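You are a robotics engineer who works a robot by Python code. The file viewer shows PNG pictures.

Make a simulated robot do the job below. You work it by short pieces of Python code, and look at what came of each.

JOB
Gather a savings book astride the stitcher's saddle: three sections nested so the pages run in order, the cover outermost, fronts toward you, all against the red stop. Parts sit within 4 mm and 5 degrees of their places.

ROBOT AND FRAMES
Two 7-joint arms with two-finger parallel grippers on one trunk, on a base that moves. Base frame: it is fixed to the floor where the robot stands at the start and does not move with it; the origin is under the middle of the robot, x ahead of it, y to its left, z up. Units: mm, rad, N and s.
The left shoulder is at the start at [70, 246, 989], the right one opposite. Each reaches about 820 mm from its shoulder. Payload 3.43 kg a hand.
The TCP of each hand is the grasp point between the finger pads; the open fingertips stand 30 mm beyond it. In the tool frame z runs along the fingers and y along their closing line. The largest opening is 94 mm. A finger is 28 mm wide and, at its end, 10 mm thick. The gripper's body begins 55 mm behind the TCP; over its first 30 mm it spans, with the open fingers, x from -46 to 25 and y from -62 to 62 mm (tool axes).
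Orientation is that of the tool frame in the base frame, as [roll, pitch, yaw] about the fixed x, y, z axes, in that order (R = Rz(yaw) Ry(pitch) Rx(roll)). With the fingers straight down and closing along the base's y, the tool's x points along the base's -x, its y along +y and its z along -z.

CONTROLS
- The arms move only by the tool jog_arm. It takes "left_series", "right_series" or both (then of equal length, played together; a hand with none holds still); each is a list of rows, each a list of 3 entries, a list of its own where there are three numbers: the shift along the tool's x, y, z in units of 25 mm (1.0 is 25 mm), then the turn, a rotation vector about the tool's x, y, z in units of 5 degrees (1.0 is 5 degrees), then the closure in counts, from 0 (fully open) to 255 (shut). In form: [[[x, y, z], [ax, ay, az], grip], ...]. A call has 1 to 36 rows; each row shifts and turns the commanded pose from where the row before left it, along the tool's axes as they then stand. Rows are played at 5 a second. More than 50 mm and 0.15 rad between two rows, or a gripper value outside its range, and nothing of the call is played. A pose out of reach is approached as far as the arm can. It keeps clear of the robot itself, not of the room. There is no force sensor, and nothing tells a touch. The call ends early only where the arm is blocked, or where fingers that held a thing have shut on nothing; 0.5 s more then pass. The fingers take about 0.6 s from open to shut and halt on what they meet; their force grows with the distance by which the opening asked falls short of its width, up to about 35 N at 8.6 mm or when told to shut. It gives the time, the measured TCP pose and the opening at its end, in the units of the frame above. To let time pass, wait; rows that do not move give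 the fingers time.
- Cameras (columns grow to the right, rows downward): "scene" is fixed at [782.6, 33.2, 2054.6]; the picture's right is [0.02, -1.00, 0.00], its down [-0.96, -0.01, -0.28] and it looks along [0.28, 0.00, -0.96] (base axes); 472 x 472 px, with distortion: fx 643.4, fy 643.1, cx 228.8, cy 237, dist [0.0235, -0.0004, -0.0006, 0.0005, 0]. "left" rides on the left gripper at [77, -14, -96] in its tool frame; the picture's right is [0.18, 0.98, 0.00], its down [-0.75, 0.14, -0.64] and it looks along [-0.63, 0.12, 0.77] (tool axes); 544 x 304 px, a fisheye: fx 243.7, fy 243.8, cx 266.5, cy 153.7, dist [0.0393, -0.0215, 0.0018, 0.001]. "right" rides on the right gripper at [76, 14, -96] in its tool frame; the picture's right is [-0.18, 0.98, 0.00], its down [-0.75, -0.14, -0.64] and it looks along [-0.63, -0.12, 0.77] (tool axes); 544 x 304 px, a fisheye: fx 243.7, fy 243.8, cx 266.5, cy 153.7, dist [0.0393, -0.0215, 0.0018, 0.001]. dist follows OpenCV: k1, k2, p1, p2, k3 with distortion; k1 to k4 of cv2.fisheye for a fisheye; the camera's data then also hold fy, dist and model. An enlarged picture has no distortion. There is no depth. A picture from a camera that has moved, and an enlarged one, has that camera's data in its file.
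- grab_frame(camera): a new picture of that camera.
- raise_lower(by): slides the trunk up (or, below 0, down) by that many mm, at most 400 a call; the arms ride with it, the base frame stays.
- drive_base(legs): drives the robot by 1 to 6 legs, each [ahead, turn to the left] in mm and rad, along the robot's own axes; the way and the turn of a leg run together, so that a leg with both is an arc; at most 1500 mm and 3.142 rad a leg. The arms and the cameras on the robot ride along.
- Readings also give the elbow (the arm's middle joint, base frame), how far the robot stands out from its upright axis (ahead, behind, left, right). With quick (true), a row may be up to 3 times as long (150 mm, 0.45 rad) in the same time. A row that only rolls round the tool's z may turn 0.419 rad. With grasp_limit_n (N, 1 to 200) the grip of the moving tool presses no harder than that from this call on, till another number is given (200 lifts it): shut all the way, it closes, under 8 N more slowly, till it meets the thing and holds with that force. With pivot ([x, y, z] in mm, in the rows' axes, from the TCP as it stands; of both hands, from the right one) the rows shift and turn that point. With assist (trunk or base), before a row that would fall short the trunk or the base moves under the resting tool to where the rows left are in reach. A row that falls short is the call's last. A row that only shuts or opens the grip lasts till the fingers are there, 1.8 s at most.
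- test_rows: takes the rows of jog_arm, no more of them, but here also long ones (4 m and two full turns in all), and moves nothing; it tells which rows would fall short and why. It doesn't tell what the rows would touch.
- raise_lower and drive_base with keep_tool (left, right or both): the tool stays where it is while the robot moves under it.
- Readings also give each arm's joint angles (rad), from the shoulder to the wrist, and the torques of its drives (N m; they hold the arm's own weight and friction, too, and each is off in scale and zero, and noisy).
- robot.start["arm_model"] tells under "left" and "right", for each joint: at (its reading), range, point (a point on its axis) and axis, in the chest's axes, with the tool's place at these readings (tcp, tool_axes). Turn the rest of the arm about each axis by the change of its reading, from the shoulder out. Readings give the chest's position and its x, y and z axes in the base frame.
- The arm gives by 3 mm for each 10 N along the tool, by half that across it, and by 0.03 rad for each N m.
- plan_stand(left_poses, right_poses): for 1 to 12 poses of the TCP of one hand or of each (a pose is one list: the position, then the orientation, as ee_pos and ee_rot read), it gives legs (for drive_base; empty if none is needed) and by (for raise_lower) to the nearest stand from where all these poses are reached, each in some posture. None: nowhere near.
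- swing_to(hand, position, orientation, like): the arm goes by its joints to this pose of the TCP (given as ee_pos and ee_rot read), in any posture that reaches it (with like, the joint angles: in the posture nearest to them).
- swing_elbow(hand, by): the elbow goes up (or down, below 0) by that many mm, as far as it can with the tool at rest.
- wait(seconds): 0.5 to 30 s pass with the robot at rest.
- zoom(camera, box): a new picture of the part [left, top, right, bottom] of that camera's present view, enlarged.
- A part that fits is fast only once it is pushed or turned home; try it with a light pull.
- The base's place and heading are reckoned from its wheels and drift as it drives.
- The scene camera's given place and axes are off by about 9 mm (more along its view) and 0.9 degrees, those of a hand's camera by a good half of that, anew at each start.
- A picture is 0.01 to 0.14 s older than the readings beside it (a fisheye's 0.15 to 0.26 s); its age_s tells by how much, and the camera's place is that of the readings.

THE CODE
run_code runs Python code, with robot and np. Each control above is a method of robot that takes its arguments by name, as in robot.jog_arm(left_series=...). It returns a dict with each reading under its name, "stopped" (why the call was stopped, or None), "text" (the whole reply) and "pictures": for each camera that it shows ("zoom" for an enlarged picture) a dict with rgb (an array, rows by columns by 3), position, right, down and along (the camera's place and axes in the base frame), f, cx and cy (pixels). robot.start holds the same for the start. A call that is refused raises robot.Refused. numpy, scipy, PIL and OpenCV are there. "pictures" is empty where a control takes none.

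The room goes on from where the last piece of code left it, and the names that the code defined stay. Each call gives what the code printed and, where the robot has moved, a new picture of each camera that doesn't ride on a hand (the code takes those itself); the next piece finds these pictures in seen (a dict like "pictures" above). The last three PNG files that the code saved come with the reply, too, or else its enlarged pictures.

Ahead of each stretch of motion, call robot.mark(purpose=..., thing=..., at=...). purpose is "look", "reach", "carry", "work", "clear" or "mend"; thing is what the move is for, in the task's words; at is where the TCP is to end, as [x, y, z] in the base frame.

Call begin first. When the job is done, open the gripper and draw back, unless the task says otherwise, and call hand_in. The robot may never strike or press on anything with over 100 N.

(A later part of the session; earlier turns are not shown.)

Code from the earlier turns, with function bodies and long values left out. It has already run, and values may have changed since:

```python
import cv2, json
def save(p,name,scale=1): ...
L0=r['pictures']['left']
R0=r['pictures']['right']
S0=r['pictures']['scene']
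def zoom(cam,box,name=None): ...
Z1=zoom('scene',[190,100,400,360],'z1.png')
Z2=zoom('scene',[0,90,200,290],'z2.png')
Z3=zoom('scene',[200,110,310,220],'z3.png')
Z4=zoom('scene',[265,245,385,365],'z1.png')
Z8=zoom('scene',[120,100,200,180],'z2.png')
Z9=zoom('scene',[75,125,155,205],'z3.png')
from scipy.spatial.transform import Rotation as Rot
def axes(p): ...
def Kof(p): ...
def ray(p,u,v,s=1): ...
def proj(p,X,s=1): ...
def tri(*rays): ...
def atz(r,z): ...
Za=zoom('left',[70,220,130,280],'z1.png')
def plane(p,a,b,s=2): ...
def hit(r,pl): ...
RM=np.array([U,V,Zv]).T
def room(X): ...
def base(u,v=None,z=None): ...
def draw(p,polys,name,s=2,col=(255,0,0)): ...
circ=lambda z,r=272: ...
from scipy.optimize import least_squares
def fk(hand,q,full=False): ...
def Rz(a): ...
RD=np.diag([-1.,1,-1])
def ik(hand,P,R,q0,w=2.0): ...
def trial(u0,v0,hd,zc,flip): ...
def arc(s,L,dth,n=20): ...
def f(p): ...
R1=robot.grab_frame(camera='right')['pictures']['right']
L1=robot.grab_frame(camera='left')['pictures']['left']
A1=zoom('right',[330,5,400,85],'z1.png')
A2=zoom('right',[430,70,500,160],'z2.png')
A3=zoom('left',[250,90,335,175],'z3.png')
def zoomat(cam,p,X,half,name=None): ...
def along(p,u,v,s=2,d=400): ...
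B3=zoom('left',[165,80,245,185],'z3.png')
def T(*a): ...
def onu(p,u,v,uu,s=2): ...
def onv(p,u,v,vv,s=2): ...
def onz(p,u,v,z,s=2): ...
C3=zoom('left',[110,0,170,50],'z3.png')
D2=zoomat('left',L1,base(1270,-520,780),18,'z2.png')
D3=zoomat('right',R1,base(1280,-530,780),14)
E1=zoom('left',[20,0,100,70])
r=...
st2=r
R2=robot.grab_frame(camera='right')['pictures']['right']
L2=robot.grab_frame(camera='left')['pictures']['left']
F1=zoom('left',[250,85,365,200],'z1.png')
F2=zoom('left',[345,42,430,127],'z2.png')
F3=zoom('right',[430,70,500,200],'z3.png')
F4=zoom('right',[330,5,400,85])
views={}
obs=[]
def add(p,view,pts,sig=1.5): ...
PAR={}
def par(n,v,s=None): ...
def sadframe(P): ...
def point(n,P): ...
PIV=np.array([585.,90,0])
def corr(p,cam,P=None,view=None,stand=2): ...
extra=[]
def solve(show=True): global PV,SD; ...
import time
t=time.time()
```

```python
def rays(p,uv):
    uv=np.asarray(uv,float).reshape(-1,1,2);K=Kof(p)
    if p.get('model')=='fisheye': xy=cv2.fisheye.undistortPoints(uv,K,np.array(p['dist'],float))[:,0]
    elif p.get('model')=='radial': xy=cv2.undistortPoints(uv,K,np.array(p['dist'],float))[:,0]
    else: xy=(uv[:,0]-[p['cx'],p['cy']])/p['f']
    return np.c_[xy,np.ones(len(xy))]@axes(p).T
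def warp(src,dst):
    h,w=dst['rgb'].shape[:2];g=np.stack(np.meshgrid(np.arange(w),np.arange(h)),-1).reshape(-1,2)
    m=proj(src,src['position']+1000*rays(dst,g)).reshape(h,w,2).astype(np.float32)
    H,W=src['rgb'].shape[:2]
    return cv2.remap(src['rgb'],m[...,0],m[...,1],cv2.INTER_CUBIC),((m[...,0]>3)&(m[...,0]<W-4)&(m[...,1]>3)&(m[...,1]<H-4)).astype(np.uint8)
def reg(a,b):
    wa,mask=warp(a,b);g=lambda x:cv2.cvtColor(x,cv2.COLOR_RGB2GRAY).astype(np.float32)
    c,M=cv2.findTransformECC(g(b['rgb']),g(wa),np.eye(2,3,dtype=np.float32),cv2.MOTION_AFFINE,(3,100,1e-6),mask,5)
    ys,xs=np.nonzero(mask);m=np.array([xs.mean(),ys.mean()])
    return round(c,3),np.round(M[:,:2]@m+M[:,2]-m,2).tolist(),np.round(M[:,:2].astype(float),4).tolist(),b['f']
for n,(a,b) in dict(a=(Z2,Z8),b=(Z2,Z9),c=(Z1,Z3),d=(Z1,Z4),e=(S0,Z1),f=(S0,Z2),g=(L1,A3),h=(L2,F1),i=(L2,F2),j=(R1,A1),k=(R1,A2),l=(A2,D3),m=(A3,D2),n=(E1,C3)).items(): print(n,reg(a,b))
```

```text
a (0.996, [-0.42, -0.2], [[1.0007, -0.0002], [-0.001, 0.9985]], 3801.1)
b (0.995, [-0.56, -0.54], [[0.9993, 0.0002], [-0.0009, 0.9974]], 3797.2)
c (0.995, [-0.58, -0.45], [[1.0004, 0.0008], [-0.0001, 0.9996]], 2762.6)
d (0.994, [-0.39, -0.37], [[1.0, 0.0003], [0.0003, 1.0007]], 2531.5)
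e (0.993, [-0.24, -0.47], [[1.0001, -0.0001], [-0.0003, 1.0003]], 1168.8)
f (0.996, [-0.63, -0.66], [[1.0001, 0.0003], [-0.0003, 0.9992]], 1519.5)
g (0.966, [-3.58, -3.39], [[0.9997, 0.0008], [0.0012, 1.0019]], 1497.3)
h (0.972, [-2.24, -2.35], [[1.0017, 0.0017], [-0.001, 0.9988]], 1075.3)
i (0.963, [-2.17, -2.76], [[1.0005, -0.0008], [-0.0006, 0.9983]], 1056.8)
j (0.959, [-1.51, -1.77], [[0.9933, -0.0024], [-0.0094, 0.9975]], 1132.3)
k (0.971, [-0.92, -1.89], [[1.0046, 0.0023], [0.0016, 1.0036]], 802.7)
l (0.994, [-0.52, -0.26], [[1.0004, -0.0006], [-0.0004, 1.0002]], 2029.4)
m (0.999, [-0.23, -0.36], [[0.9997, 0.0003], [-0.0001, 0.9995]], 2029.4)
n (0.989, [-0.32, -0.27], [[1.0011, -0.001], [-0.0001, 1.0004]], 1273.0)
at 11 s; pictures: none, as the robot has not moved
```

```python
_corr=corr
def corr(p,cam,P=None,view=None,stand=2):
    q=_corr(p,cam,P,view,stand);d=0.5 if 'model' in p else 0.3
    q['cx']=p['cx']-d;q['cy']=p['cy']-d;return q
for v in views:
    if v!='S': PAR['v'+v][2]=np.array([1.5,1.5,1.5,.004,.004,.004])
solve()
def pose(r,h): return np.array(r[h+'_ee_pos'],float),Rot.from_euler('xyz',r[h+'_ee_rot']).as_matrix()
def intool(p,view,r,u,v,ax,val,h='left'):
    P,R=pose(r,h);q=corr(p,h);o,d=ray(q,u,v,2);o=R.T@(o-P);d=R.T@d;return o+d*(val-o[ax])/d[ax]
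print('tip corners',intool(F1,'L2',st2,808,345,1,46.9),intool(F1,'L2',st2,676,640,1,46.9))
for q_ in [(856,349),(915,362),(1030,575),(1087,613)]: print(intool(F1,'L2',st2,*q_,0,14))
for q_ in [(745,303),(792,415),(808,425),(820,460)]: print(intool(L2,'L2',st2,*q_,0,14))
from scipy.spatial.transform import Slerp
from scipy.interpolate import PchipInterpolator
CMD={h:pose(st2,h) for h in ('left','right')};GRIP={'left':0,'right':0}
def rows_for(h,poses,grips):
    P,R=CMD[h];rows=[]
    for (p,r_),g in zip(poses,grips):
        rows.append([(R.T@(p-P)/25).tolist(),(Rot.from_matrix(R.T@r_).as_rotvec()/np.radians(5)).tolist(),int(round(g))]);P,R=p,r_
    return rows
def path(h,wps,step=30,ang=0.12,n=None):
    pts=[CMD[h]]+list(wps)
    d=[max(np.linalg.norm(b[0]-a[0])/step,Rot.from_matrix(a[1].T@b[1]).magnitude()/ang,1e-3) for a,b in zip(pts,pts[1:])]
    s=np.r_[0,np.cumsum(d)];n=n or int(np.ceil(s[-1]*1.2))+1
    t=np.arange(1,n+1)/n;t=(0.6*t+0.4*(3*t*t-2*t**3))*s[-1];t[-1]=s[-1]
    Pp=PchipInterpolator(s,np.array([p[0] for p in pts]))(t);Rr=Slerp(s,Rot.from_matrix([p[1] for p in pts]))(t).as_matrix()
    return list(zip(Pp,Rr))
def play(left=None,right=None,gl=None,test=False,**kw):
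    global last
    a={}
    if left:
        g=GRIP['left'] if gl is None else gl;g=[g]*len(left) if np.isscalar(g) else g
        a['left_series']=rows_for('left',left,g)
    if right:a['right_series']=rows_for('right',right,[GRIP['right']]*len(right))
    if test: return robot.test_rows(**a)['text']
    r=robot.jog_arm(**a,**kw);last=r
    if left:CMD['left']=left[-1];GRIP['left']=g[-1]
    if right:CMD['right']=right[-1]
    if r['stopped']: print('STOPPED',r['text'])
    for h,x in (('left',left),('right',right)):
        if x:
            P,R=pose(r,h);print(h,'t',r['time'],room(P),'err',room(P-CMD[h][0]),'mrad',1000*room(Rot.from_matrix(R@CMD[h][1].T).as_rotvec()),'w',r[h+'_width'],'q',list(r[h+'_joint angles']),'chest',r['chest position'][2])
    return r
def ori(yaw,rx=0,ry=0): return RM@Rot.from_euler('xy',[rx,ry]).as_matrix()@Rz(yaw)@RD
def cnt(w): return 255*(1-w/94.)
Y=PV['y']
pl_=path('left',[(base(Y[0],Y[1],Y[2]+30+25),ori(Y[3]))])
pr_=path('right',[(base(668,-650,1200),ori(np.radians(-22)))],n=len(pl_))
print(len(pl_),play(pl_,pr_,cnt(16),test=True))
```

```text
rms 0.6093964512756415
  out S c.5.la [0.8 3.5]
  out L1 p.n.tb [-5.2  0.5]
scene [-5.2725, -10.5842, 16.6368, -0.0014, 0.0062, -0.0103, 0.0007] +- [3.0, 3.0, 7.1]
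left [0.944, -0.156, -4.3167, -0.0007, 0.0019, -0.0051, -0.0008] +- [2.6, 2.3, 3.9]
right [-2.3971, -0.541, 0.2538, -0.0016, -0.0073, 0.0041, -0.0006] +- [2.7, 2.3, 3.7]
st0 [2.765, 2.0502, 0.0067] +- [6.7, 4.9, 0.0]
st1 [-0.614, -0.2397, -0.0001] +- [1.6, 1.7, 0.0]
vL0 [0.2941, 0.0356, 0.2143, 0.0007, 0.0013, -0.0009] +- [1.5, 1.4, 1.4]
vR0 [-0.2775, 0.0073, -0.0015, -0.0, -0.0013, 0.0001] +- [1.5, 1.5, 1.5]
vL1 [-0.0314, 0.0586, -1.0955, -0.0006, -0.0006, -0.0007] +- [1.3, 1.2, 1.3]
vR1 [0.1433, 0.8503, -0.2915, -0.0014, -0.0012, 0.0009] +- [1.3, 1.3, 1.2]
vL2 [-0.028, -0.1333, 0.4639, -0.0004, 0.0002, -0.0005] +- [1.3, 1.2, 1.2]
vR2 [-0.4276, -1.0132, 0.3162, 0.0007, -0.0003, 0.0007] +- [1.3, 1.3, 1.2]
sad [1299.7202, -543.0442, 789.4525, 0.0081, 0.0] +- [5.8, 3.9, 6.1]
link [19.1337, 17.5056, 11.998, 0.7281] +- [0.2, 0.2, 0.2]
LH [322.6821, 113.5673] +- [2.9, 1.1]
w [939.944, -549.5674, 962.8465, 0.0089, 0.0252, 0.0] +- [3.3, 2.9, 4.8]
b [936.101, -585.9897, 1003.2515, 0.0087, 0.0266, -0.0] +- [3.3, 2.9, 4.5]
y [932.3818, -622.358, 1043.2602, 0.0084, 0.0271, -0.0] +- [3.3, 3.0, 4.3]
p [940.576, -661.6055, 1083.9118, 0.0086, 0.0556, -0.0] +- [3.3, 3.1, 4.0]
apr [1254.2644, -541.3727, 737.7656] +- [5.6, 3.8, 6.7]
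tab1 [1226.5892, -419.2794, 719.1228] +- [5.3, 3.8, 6.7]
tab2 [1245.0135, -418.9484, 736.8508] +- [5.5, 3.8, 6.5]
bolt [1231.1536, -409.2882, 732.622] +- [5.3, 3.8, 6.6]
sb [1297.9343, -394.5227, 820.5954] +- [5.9, 4.0, 5.9]
sf [1211.959, -395.2044, 733.6961] +- [5.2, 3.8, 6.6]
sm [1282.4849, -394.5592, 803.5201] +- [5.7, 3.9, 6.0]
se [1384.0923, -393.862, 735.4916] +- [6.6, 4.3, 6.6]
nut1 [625.1185, -757.7043, 838.7572] +- [3.2, 4.3, 7.6]
nut2 [549.1559, -758.9101, 837.807] +- [3.4, 4.4, 7.7]
card [736.2316, -854.4713, 834.4749] +- [3.5, 5.6, 8.6]
tip corners [ 8.3 46.9 34.4] [-19.4  46.9  34.1]
[14.  45.5 24.6]
[14.  49.6 24.2]
[14.  50.1  1.3]
[14.  52.6 -1.7]
[14.  55.6 -3. ]
[ 14.   54.4 -40.8]
[ 14.   57.8 -43.4]
[ 14.   57.1 -52.5]
11 every row is in reach
at 11 s; pictures: scene
```

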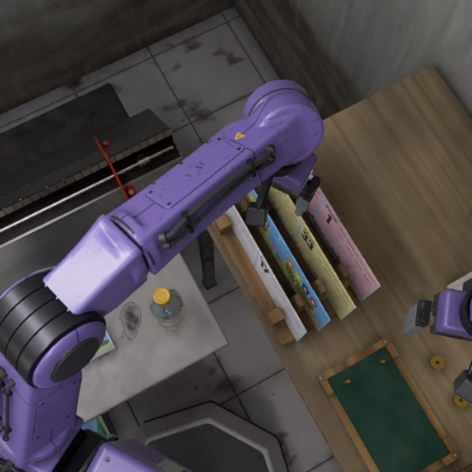

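```python
FX=-5.5
robot.mark(purpose='reach',thing='section with page 33',at=base(Y[0]+FX,Y[1],Y[2]+17).tolist())
pl_=path('left',[(base(Y[0]+FX+2,Y[1]+3,Y[2]+88),ori(Y[3]-0.06)),(base(Y[0]+FX,Y[1],Y[2]+50),ori(Y[3]))])
g=np.minimum(cnt(18),np.arange(1,len(pl_)+1)*40)
st3=play(pl_,gl=g)
L3=robot.grab_frame(camera='left')['pictures']['left'];save(L3,'l.png',2)
G1=zoom('left',[205,80,325,200],'z1.png')
G2=zoom('right',[400,115,480,205],'z2.png')
G3=zoom('left',[220,0,330,110])
```

```text
left t 14.0 [ 926.  -623.3 1092.9] err [-0.9 -1.  -0.4] mrad [ 4.6  0.  -2.5] w 17.8 q [2.571, -0.208, 0.267, 1.321, 0.442, -1.449, 1.723] chest 1147.2
at 14 s; pictures: scene, l.png, z1.png, z2.png
```

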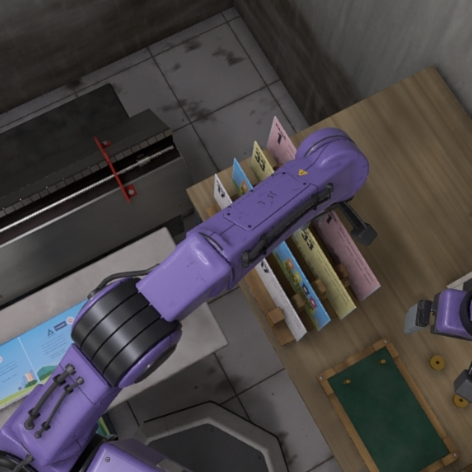

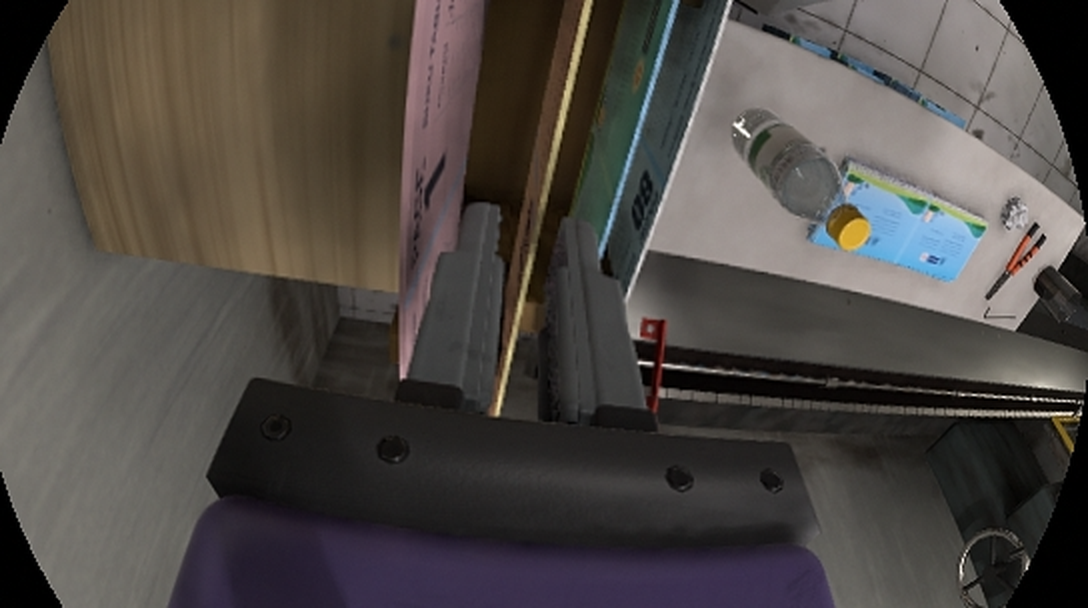

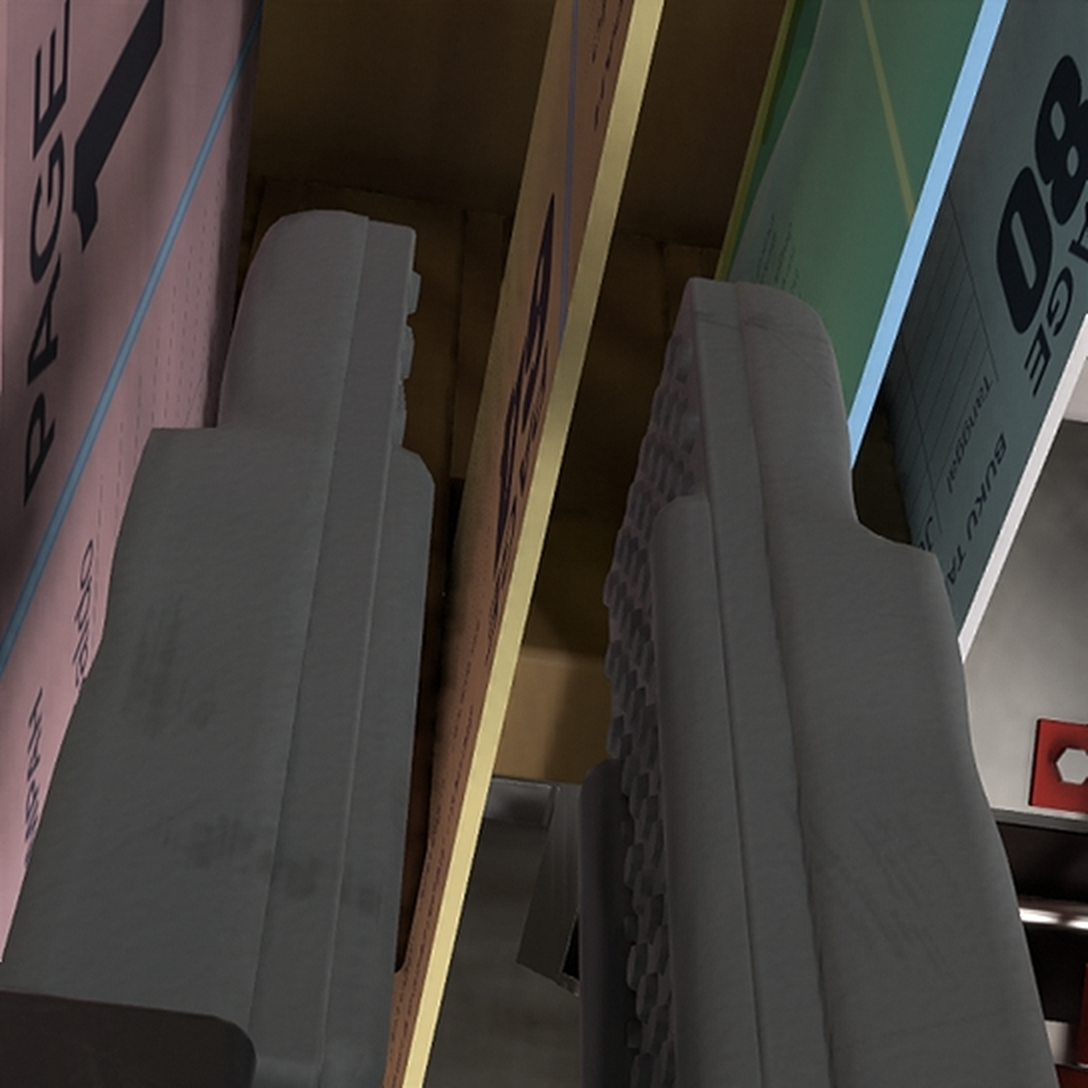

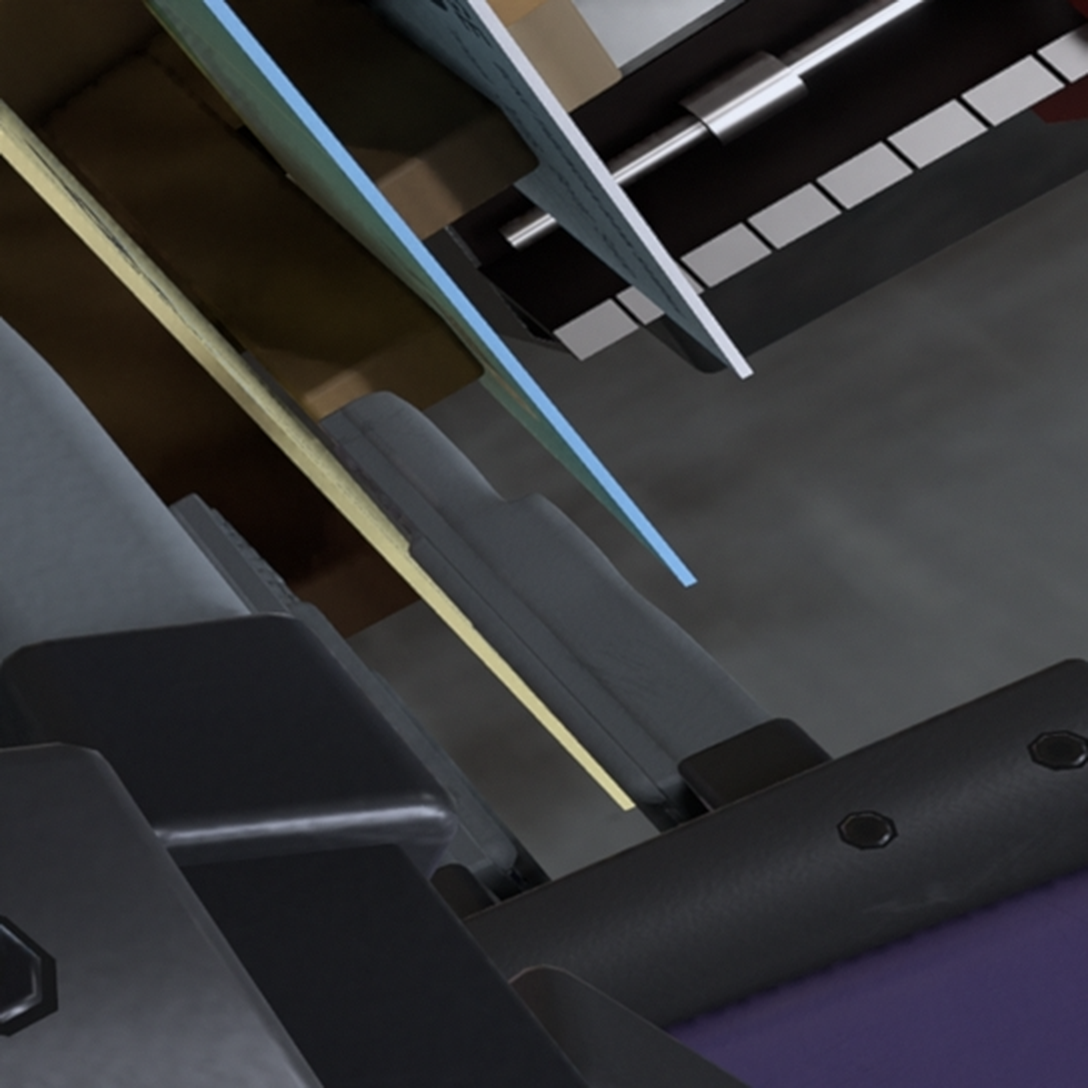

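```python
from scipy.ndimage import map_coordinates,gaussian_filter1d
def edge(p,a,b,win=3,n=30,sign=0,chan=None,minG=4,tol=0.6):
    # a,b in 2x pixel coordinates; returns two points (2x) of the fitted edge line
    a=(np.array(a,float)+.5)/2-.5;b=(np.array(b,float)+.5)/2-.5;d=(b-a)/np.linalg.norm(b-a);nn=np.array([-d[1],d[0]])
    im=p['rgb'].astype(float)@np.array(chan if chan is not None else [1/3]*3);H,W=im.shape
    s=np.arange(-win-2,win+2.01,.25);pts=[]
    for t in np.linspace(0,1,n):
        c=a+(b-a)*t
        if not(win+3<c[0]<W-win-4 and win+3<c[1]<H-win-4):continue
        pr=np.mean([map_coordinates(im,[(c+k*d)[1]+s*nn[1],(c+k*d)[0]+s*nn[0]],order=1) for k in (-1,0,1)],0)
        g=gaussian_filter1d(pr,2.5,order=1)*4;g=np.abs(g) if sign==0 else g*sign
        i=8+np.argmax(g[8:-8])
        if g[i]<minG or g[i]<g[i-1] or g[i]<g[i+1]:continue
        pts.append((t,s[i]+.25*(g[i-1]-g[i+1])/(2*(g[i-1]-2*g[i]+g[i+1]))))
    if len(pts)<4:return None
    pts=np.array(pts);best=None
    for i in range(len(pts)):
        for j in range(i+2,len(pts)):
            k=np.polyfit(pts[[i,j],0],pts[[i,j],1],1);m=np.abs(np.polyval(k,pts[:,0])-pts[:,1])<tol
            if best is None or m.sum()>best.sum():best=m
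    k=np.polyfit(*pts[best].T,1);t0,t1=pts[best,0].min(),pts[best,0].max()
    return [((a+(b-a)*t+nn*np.polyval(k,t))+.5)*2-.5 for t in (t0,t1)],int(best.sum())
lines=[]
def addline(p,view,n1,n2,a,b,sig=1.0,**kw):
    e=edge(p,a,b,**kw)
    if e is None: print('no edge',n1);return
    lines.append((p,view,n1,n2,np.array(e[0]),sig));return e
def lineres(q,A,B,uv):
    d=rays(q,(uv+.5)/2-.5);n=np.cross(A-q['position'],B-q['position']);n/=np.linalg.norm(n);nc=n@axes(q)
    return 2*q['f']*(d@n)/np.hypot(nc[0],nc[1])
def lres(P):
    return np.concatenate([lineres(corr(p,views[v][0],P,v,views[v][1]),point(n1,P),point(n2,P),uv)/sig for p,v,n1,n2,uv,sig in lines])
views['L3']=('left',2);par('vL3',np.zeros(6),[1.5,1.5,1.5,.004,.004,.004])
print(addline(G1,'L3','y.n.tf','y.f.tf',(662,10),(424,1080),win=4))
print(addline(G1,'L3','y.n.tb','y.f.tb',(631,10),(405,1080),win=4))
print(addline(G1,'L3','y.n.bb','y.f.bb',(555,10),(460,530),win=4))
print(addline(G1,'L3','b.n.tf','b.f.tf',(1003,10),(860,440),win=4))
print(addline(G1,'L3','w.n.tb','w.f.tb',(1080,320),(962,630),win=4))
G4=zoom('left',[310,140,410,215],'z1.png')
G5=zoom('left',[20,0,100,70],'z2.png');print(G5['f'],G5['cx'],G5['cy'])
def camray(p,u,v): return np.array([((u+.5)/2-.5-p['cx']+.3)/p['f'],((v+.5)/2-.5-p['cy']+.3)/p['f'],1])
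a_,b_,c_=camray(G1,415,228),camray(G1,690,278),camray(F1,808,345)
s=least_squares(lambda x:np.concatenate([(lambda X:X[:2]/X[2])(x[:3]+k*np.array([np.sqrt(1-x[3]**2-x[4]**2),x[3],x[4]]))-r_[:2] for k,r_ in ((-8.9,a_),(8.9,b_),(46.9,c_))]+[[(x[4]-.1177)*.05]]),[0,-10,140,.14,.12])
P3,R3=pose(st3,'left');RC=R3.T@axes(G1);OC=R3.T@(G1['position']-P3)
print(s.x.round(4).tolist(),s.fun.round(4).tolist(),OC,OC+RC@s.x[:3])
```

```text
([array([653.3,  46.8]), array([ 431.2, 1042.9])], 28)
([array([624.3,  47.1]), array([ 411.4, 1042.8])], 27)
([array([550.5,  27.7]), array([455.8, 529.2])], 29)
([array([998.5,  25. ]), array([861.2, 440.4])], 29)
([array([1074.5,  342.4]), array([961.1, 629.7])], 28)
315.6 676.5 676.5
[-0.3133, -27.7279, 139.7229, 0.1408, 0.1696] [0.0024, 0.0006, -0.0037, -0.0009, 0.0013, 0.0003, 0.0026] [ 77.3 -13.6 -95. ] [10.  -1.1 29.9]
at 14 s; pictures: z1.png, z2.png
```

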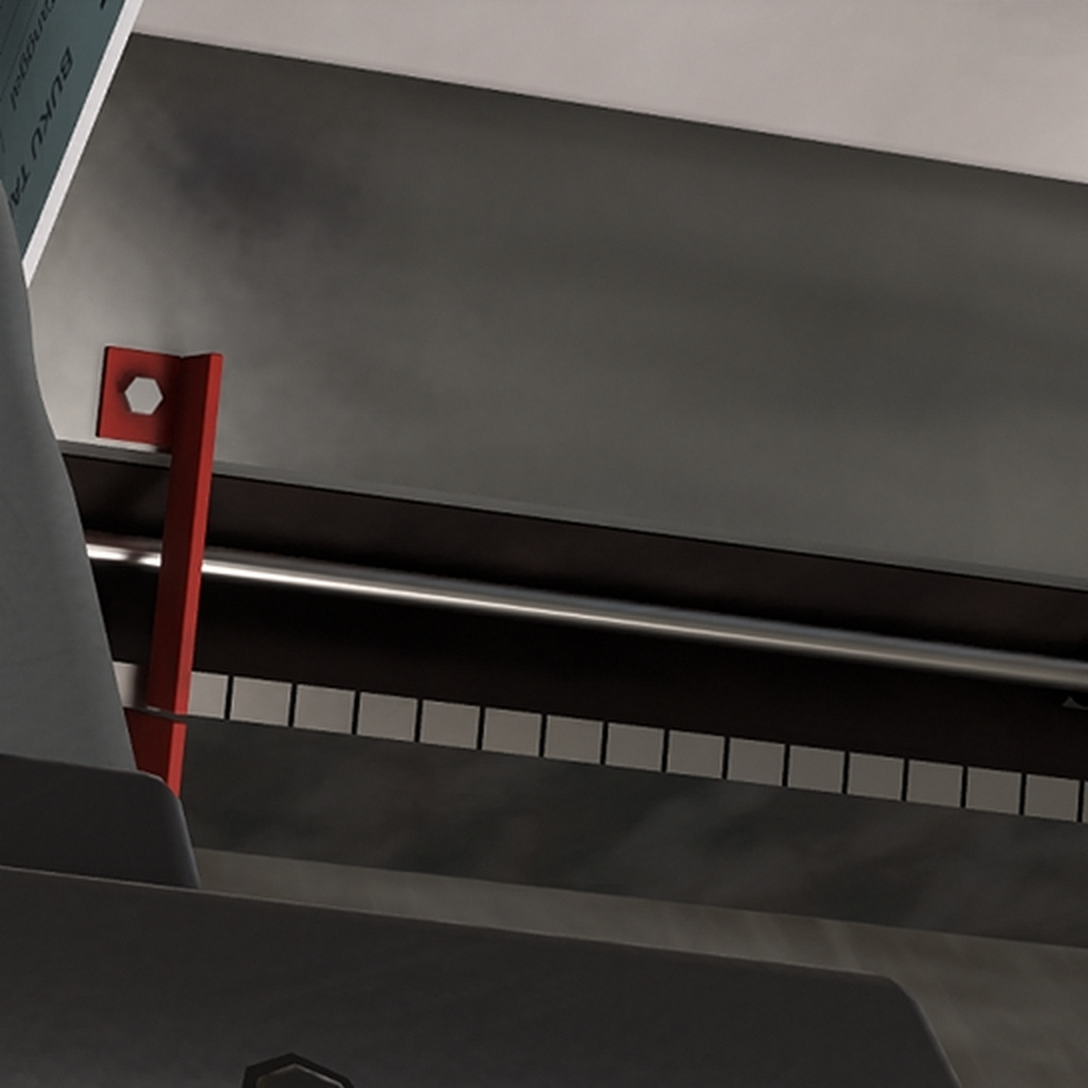

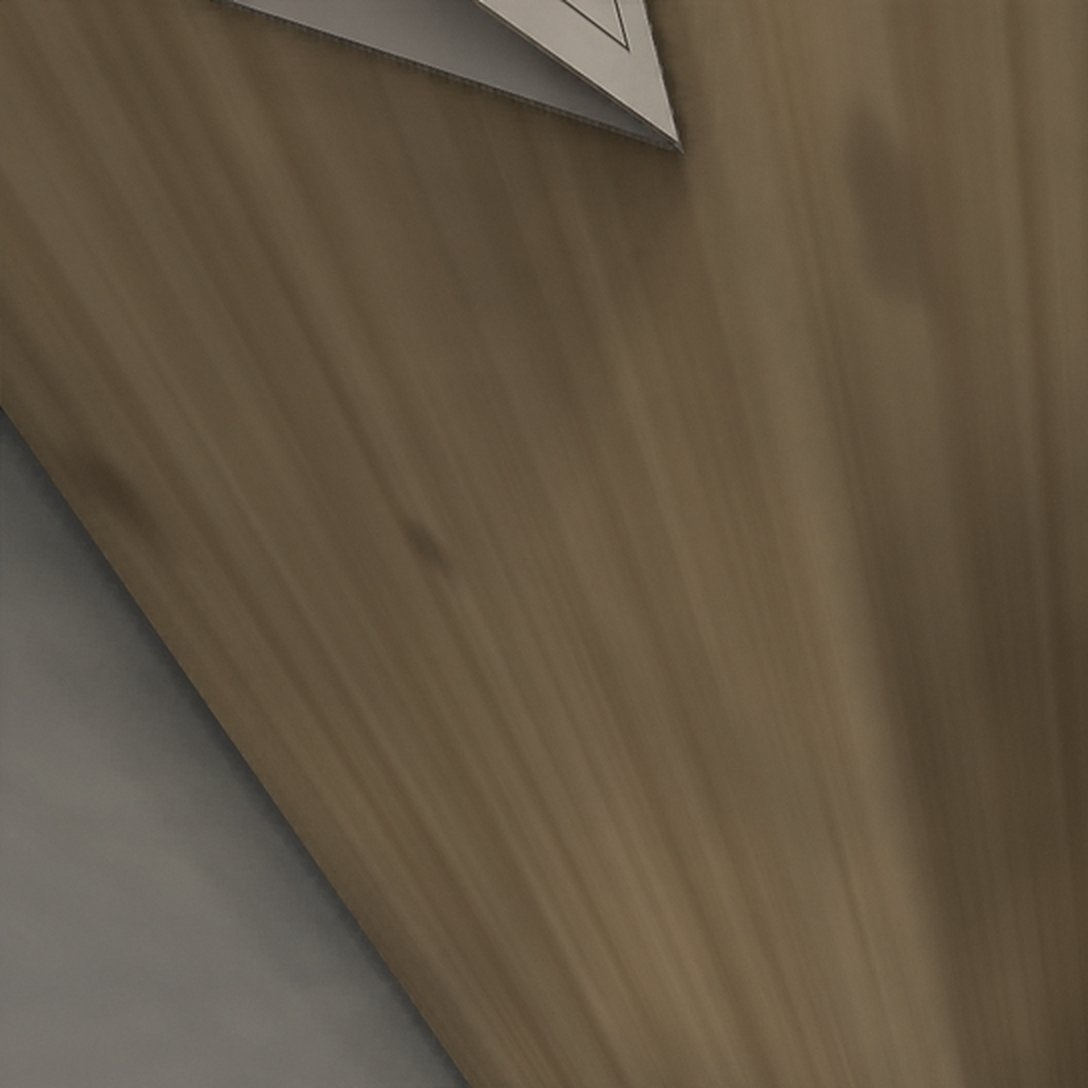

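```python
add(G4,'L3',{'tab1':(105,347),'tab2':(98,436),'bolt':(143,396),'sf':(215,354),'sm':(181,711),'c.9.ra':(231,719),'c.9.rl':(234,676),'c.12.ra':(420,741),'c.12.rl':(422,699),'c.16.ra':(668,772),'c.16.rl':(669,730),'c.19.ra':(848,794),'c.19.rl':(849,752),'c.22.ra':(1024,815),'c.22.rl':(1026,774)})
add(G5,'L3',{'card':(683,152)})
add(G2,'R2',{'y.f.tf':(636,807),'y.f.tb':(624,810),'w.f.tf':(753,373),'b.f.tf':(697,582)})
OC=np.array([76.9,-14.3,-96.2]);RC=np.array([[.1834,.983,0],[-.7531,.1407,-.6425],[-.6316,.1177,.7663]]).T;u_,_,v_=np.linalg.svd(RC);RC=u_@v_
def handeye(P): return OC+RC@P['left'][:3],RC@Rot.from_rotvec(P['left'][3:6]).as_matrix()
def truetool(q,P=None):
    o,R=handeye(P or PV);Rt=axes(q)@R.T;return q['position']-Rt@o,Rt
par('fing',[14,-14,30,0],[3,3,.7,.4])
def fres(P):
    o,R=handeye(P);xa,xb,z,dy=P['fing'];out=[]
    for p,uv,X in ((G1,(415,228),(xa,-8.9-dy,z)),(G1,(690,278),(xa,8.9+dy,z)),(F1,(808,345),(xa,46.9+dy,z)),(F1,(676,640),(xb,46.9+dy,z)),(B3,(394,166),(xa,-46.9-dy,z)),(B3,(403,528),(xb,-46.9-dy,z))):
        c=R.T@(np.array(X)-o);out+=list((c[:2]/c[2]*(1+P['left'][6])-camray(p,*uv)[:2])*p['f']*2/4)
    Pt,Rt=truetool(corr(G1,'left',P,'L3'),P)
    out+=list(((proj(corr(G2,'right',P,'R2'),[Pt+Rt@[xa,8.9+dy,z],Pt+Rt@[xa,-8.9-dy,z]],2)-[(320,421),(194,493)])/3).ravel())
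    return np.array(out)
extra[:]=[lres,fres]
solve();solve(False);print(lres(PV),fres(PV))
Pt,Rt=truetool(corr(G1,'left',PV,'L3'))
print('true tool',room(Pt),room(P3))
for n in ('y.n.tf','y.m.tf','y.m.tb','y.f.tf','y.m.bf'): print(n,Rt.T@(point(n,PV)-Pt))
```

```text
rms 0.6645532237597758
  out S c.5.la [1.1 3.8]
  out L1 p.n.tb [-5.2  0.5]
  out L2 c.10.ra [ 3.5 -1.3]
  out L3 card [-5.3 -1.5]
scene [-5.5889, -10.3567, 17.0143, -0.0013, 0.0061, -0.0101, 0.0006] +- [2.0, 2.1, 5.4]
left [1.6099, 0.0203, -4.5216, -0.0006, 0.003, -0.0056, -0.0005] +- [0.5, 1.3, 1.3]
right [-2.1714, -0.6985, 0.0792, -0.002, -0.0072, 0.0038, -0.0004] +- [2.1, 1.8, 2.1]
st0 [2.1764, 1.9234, 0.006] +- [6.3, 4.8, 0.0]
st1 [-0.6912, -0.1775, -0.0004] +- [1.5, 1.6, 0.0]
vL0 [0.2657, 0.0939, 0.0903, 0.0004, 0.0011, -0.0007] +- [1.5, 1.4, 1.4]
vR0 [-0.2479, 0.0051, -0.0012, -0.0, -0.0011, 0.0001] +- [1.5, 1.5, 1.5]
vL1 [-0.3847, -0.1737, -0.9453, -0.0007, -0.0014, -0.0002] +- [1.3, 1.2, 1.2]
vR1 [0.4948, 0.7254, -0.3574, -0.0014, -0.0014, 0.001] +- [1.3, 1.2, 1.2]
vL2 [-0.4292, -0.6105, 0.5039, -0.0008, -0.0007, -0.0001] +- [1.2, 1.1, 1.1]
vR2 [-0.7244, -1.1173, 0.1283, -0.0004, 0.0001, 0.0] +- [1.3, 1.2, 1.2]
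sad [1299.6498, -542.7722, 789.6871, 0.0085, 0.0] +- [3.0, 2.1, 3.0]
link [19.1363, 17.4997, 12.0702, 0.7738] +- [0.1, 0.2, 0.1]
LH [322.5924, 113.5418] +- [1.9, 0.7]
w [940.0272, -549.1678, 962.8098, 0.0085, 0.0248, 0.0] +- [1.7, 1.5, 2.0]
b [936.113, -585.5091, 1003.3572, 0.0084, 0.0259, -0.0] +- [1.7, 1.6, 1.8]
y [932.3909, -621.8435, 1043.3665, 0.008, 0.0256, -0.0] +- [1.7, 1.6, 1.7]
p [940.6241, -661.1723, 1083.916, 0.0084, 0.0557, -0.0] +- [1.7, 1.7, 1.6]
apr [1254.3616, -541.0763, 737.7262] +- [2.9, 2.0, 3.6]
tab1 [1226.8968, -419.0546, 718.8535] +- [2.7, 2.1, 3.4]
tab2 [1245.1204, -418.6806, 736.874] +- [2.8, 2.1, 3.3]
bolt [1231.3546, -409.0454, 732.5609] +- [2.7, 2.1, 3.3]
sb [1297.9621, -394.2352, 820.6466] +- [3.0, 2.2, 2.9]
sf [1212.2409, -394.9473, 733.3792] +- [2.7, 2.1, 3.3]
sm [1282.5703, -394.2459, 803.3619] +- [3.0, 2.2, 2.9]
se [1384.183, -393.5996, 735.4791] +- [3.6, 2.5, 3.5]
nut1 [625.2625, -757.7923, 837.9982] +- [2.6, 3.2, 5.8]
nut2 [549.1973, -759.0286, 836.9708] +- [2.9, 3.3, 5.9]
card [737.2524, -857.3407, 832.0299] +- [2.2, 3.2, 4.0]
vL3 [-3.6959, 0.487, -0.8136, 0.0018, -0.0065, 0.0052] +- [1.6, 1.2, 1.1]
fing [9.793, -17.016, 30.2427, 0.6499] +- [1.6, 1.7, 0.7]
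rms 0.6273241319240592
  out S c.5.la [1.1 3.8]
  out L1 p.n.tb [-5.2  0.5]
  out L2 c.10.ra [ 3.6 -1.4]
[-0.7 -0.6  0.5  0.3  0.3 -0.  -0.4 -0.1  0.   0.4] [ 0.7  0.4  0.3  0.   0.4  0.   0.2 -1.5  0.1  0.1 -0.3  1.2 -1.9  0.6 -0.3 -0.2]
true tool [ 927.9 -624.1 1092.6] [ 926.  -623.3 1092.9]
y.n.tf [158.2   3.9  48.6]
y.m.tf [-2.9  5.9 48.2]
y.m.tb [-2.9  3.9 48.2]
y.f.tf [-164.     7.8   47.8]
y.m.bf [ -3.2   8.1 161.5]
at 14 s; pictures: none, as the robot has not moved
```

```python
def rel(d,rv=(0,0,0),h='left'):
    P,R=CMD[h];return P+R@np.array(d,float),R@Rot.from_rotvec(rv).as_matrix()
w1=rel([0.6,5.3,14],[0,0,-.011]);w2=rel([0.7,5.8,33],[0,0,-.012])
robot.mark(purpose='reach',thing='section with page 33',at=w2[0].tolist())
pl_=path('left',[w1,w2],step=14)
st4=play(pl_+[w2,w2],gl=[GRIP['left']]*(len(pl_)+1)+[255],grasp_limit_n=4);print(st4['text'])
H1=zoom('left',[205,80,325,200],'z1.png')
H2=zoom('right',[385,85,445,145],'z2.png')
H3=zoom('right',[330,35,380,85],'z3.png')
```

```text
left t 16.4 [ 925.2 -617.4 1059.7] err [-0.9 -0.8 -0.6] mrad [ 4.6 -1.9 -8.5] w 0.9 q [2.541, -0.176, 0.304, 1.393, 0.339, -1.335, 1.726] chest 1147.1
time: 16.4
left_ee_pos: [1109.2, -83.1, 1059.7]
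left_ee_rot: [3.137, 0.002, -2.616]
left_width: 0.9
left_joint angles: [2.541, -0.176, 0.304, 1.393, 0.339, -1.335, 1.726]
left_joint torques: [16.28, 4.49, -0.19, -7.48, -0.31, 0.48, 0.0]
left_elbow: [893.5, 144.0, 1369.4]
right_ee_pos: [925.0, -258.5, 1201.1]
right_ee_rot: [-3.137, 0.0, 2.972]
right_width: 93.8
right_joint angles: [2.7, 0.536, 0.824, 1.665, 1.859, 1.88, 2.995]
right_joint torques: [12.47, -1.37, 5.4, -5.47, 0.02, 0.0, -0.15]
right_elbow: [599.9, -333.3, 1373.3]
left joints allow a turn about the tool's z of: [6.109, -0.524]
trunk travel left (down, up): [-729.0, 111.0]
robot x, y, heading: [585.6, 89.9, -0.458]
stands out: [608.0, 272.0, 309.0, 455.0]
chest position: [584.5, 92.3, 1147.1]
chest axes: [[0.8968, -0.4424, 0.0], [0.4424, 0.8968, 0.0], [0.0, 0.0, 1.0]]
at 16 s; pictures: scene, z1.png, z2.png, z3.png
```

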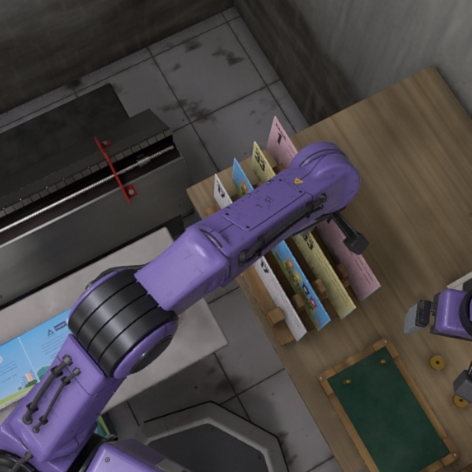

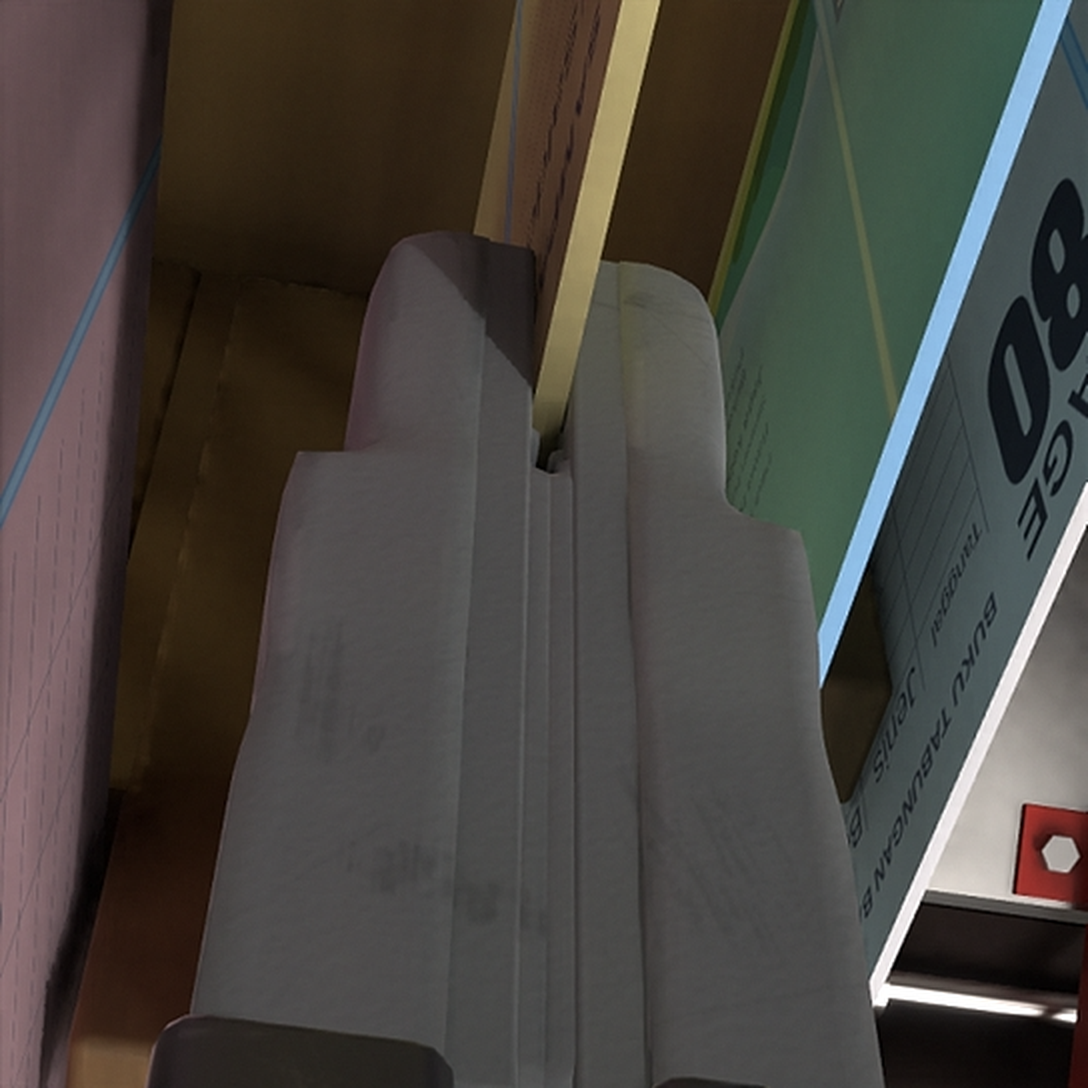

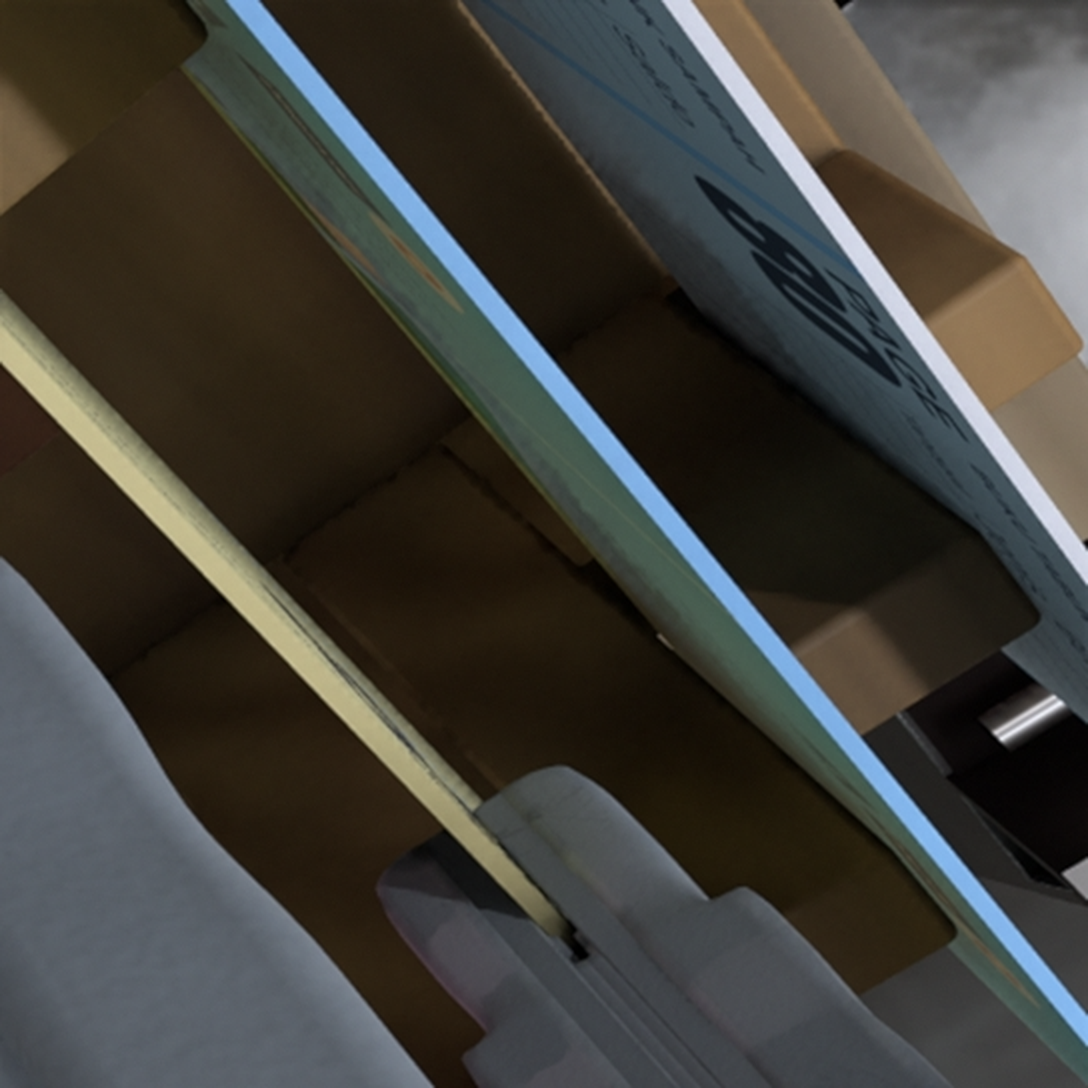

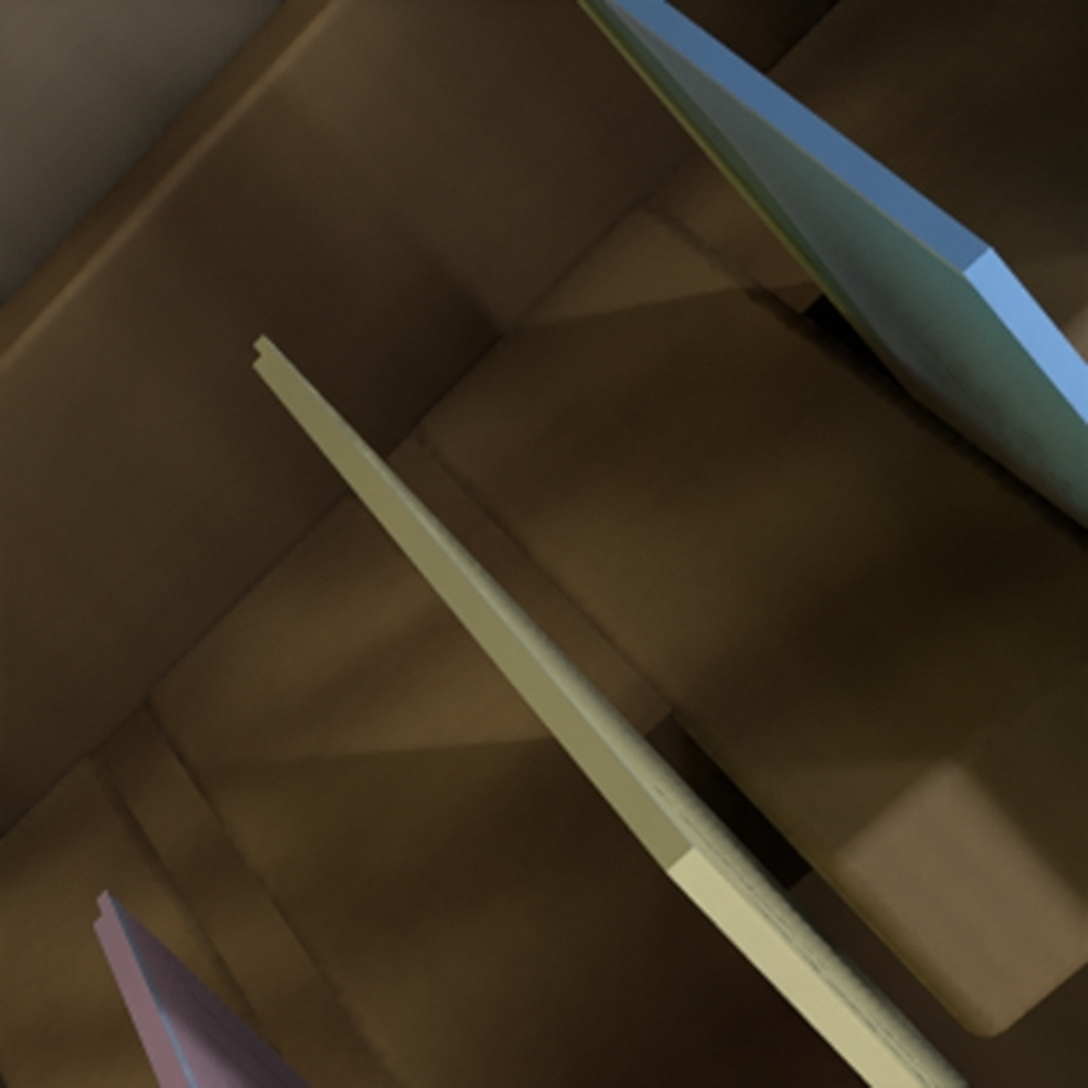

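```python
YAWS=np.pi/2+0.0085
def carry(lift,tgt,Rt,zmid=None):
    P0,R0_=CMD['left'];p0=room(P0);tgt=np.array(tgt,float);zt=p0[2]+lift
    sl=Slerp([0,1],Rot.from_matrix([R0_,Rt]))
    def w(s,z): 
        x=p0+(tgt-p0)*s;return base(x[0],x[1],z),sl(s).as_matrix()
    return path('left',[w(0,p0[2]+lift*.45),w(0,zt-14),w(.08,zt+4),w(.5,zt),w(.85,tgt[2]+90),w(1,tgt[2]+35),w(1,tgt[2])],step=28,ang=.12)
pl_=carry(100,[1285,-226,928.5],ori(YAWS))
print(len(pl_),play(pl_,test=True))
```

```text
32 every row is in reach
at 16 s; pictures: scene
```

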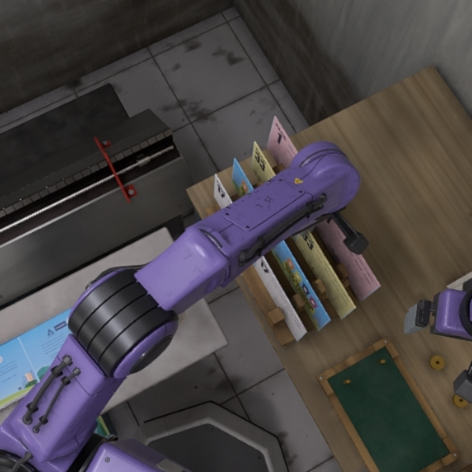

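```python
robot.mark(purpose='carry',thing='section with page 33',at=base(1297,-232,825).tolist())
print([room(p[0]) for p in pl_[:4]])
st5=play(pl_[:2])
I1=zoom('left',[205,80,325,200],'z1.png')
def inhand(p):
    out=[]
    for a,b in (((659,8),(570,400)),((619,8),(538,400)),((514,8),(476,220))):
        e=edge(p,a,b,win=4)
        if e is None: out.append(None);continue
        (x0,y0),(x1,y1)=e[0];out.append([round(float(x0+(x1-x0)*(y-y0)/(y1-y0)),1) for y in (a[1],b[1])])
    return out
print(inhand(H1),inhand(I1))
I2=zoomat('right',R2,base(920,-617,room(st5['left_ee_pos'])[2]-20),20,'z2.png')
```

```text
[array([ 926.1, -616.6, 1074.6]), array([ 926.1, -616.6, 1090.5]), array([ 926.1, -616.6, 1108. ]), array([ 926.1, -616.6, 1129. ])]
left t 17.3 [ 925.8 -616.3 1090.7] err [-0.3  0.2  0.2] mrad [ 4.6  0.1 -5.5] w 0.9 q [2.58, -0.166, 0.314, 1.36, 0.372, -1.424, 1.759] chest 1147.1
[[658.2, 566.7], [619.8, 533.2], [514.9, 475.2]] [[659.2, 567.7], [620.8, 534.2], [511.5, 472.1]]
at 17 s; pictures: scene, z1.png, z2.png
```

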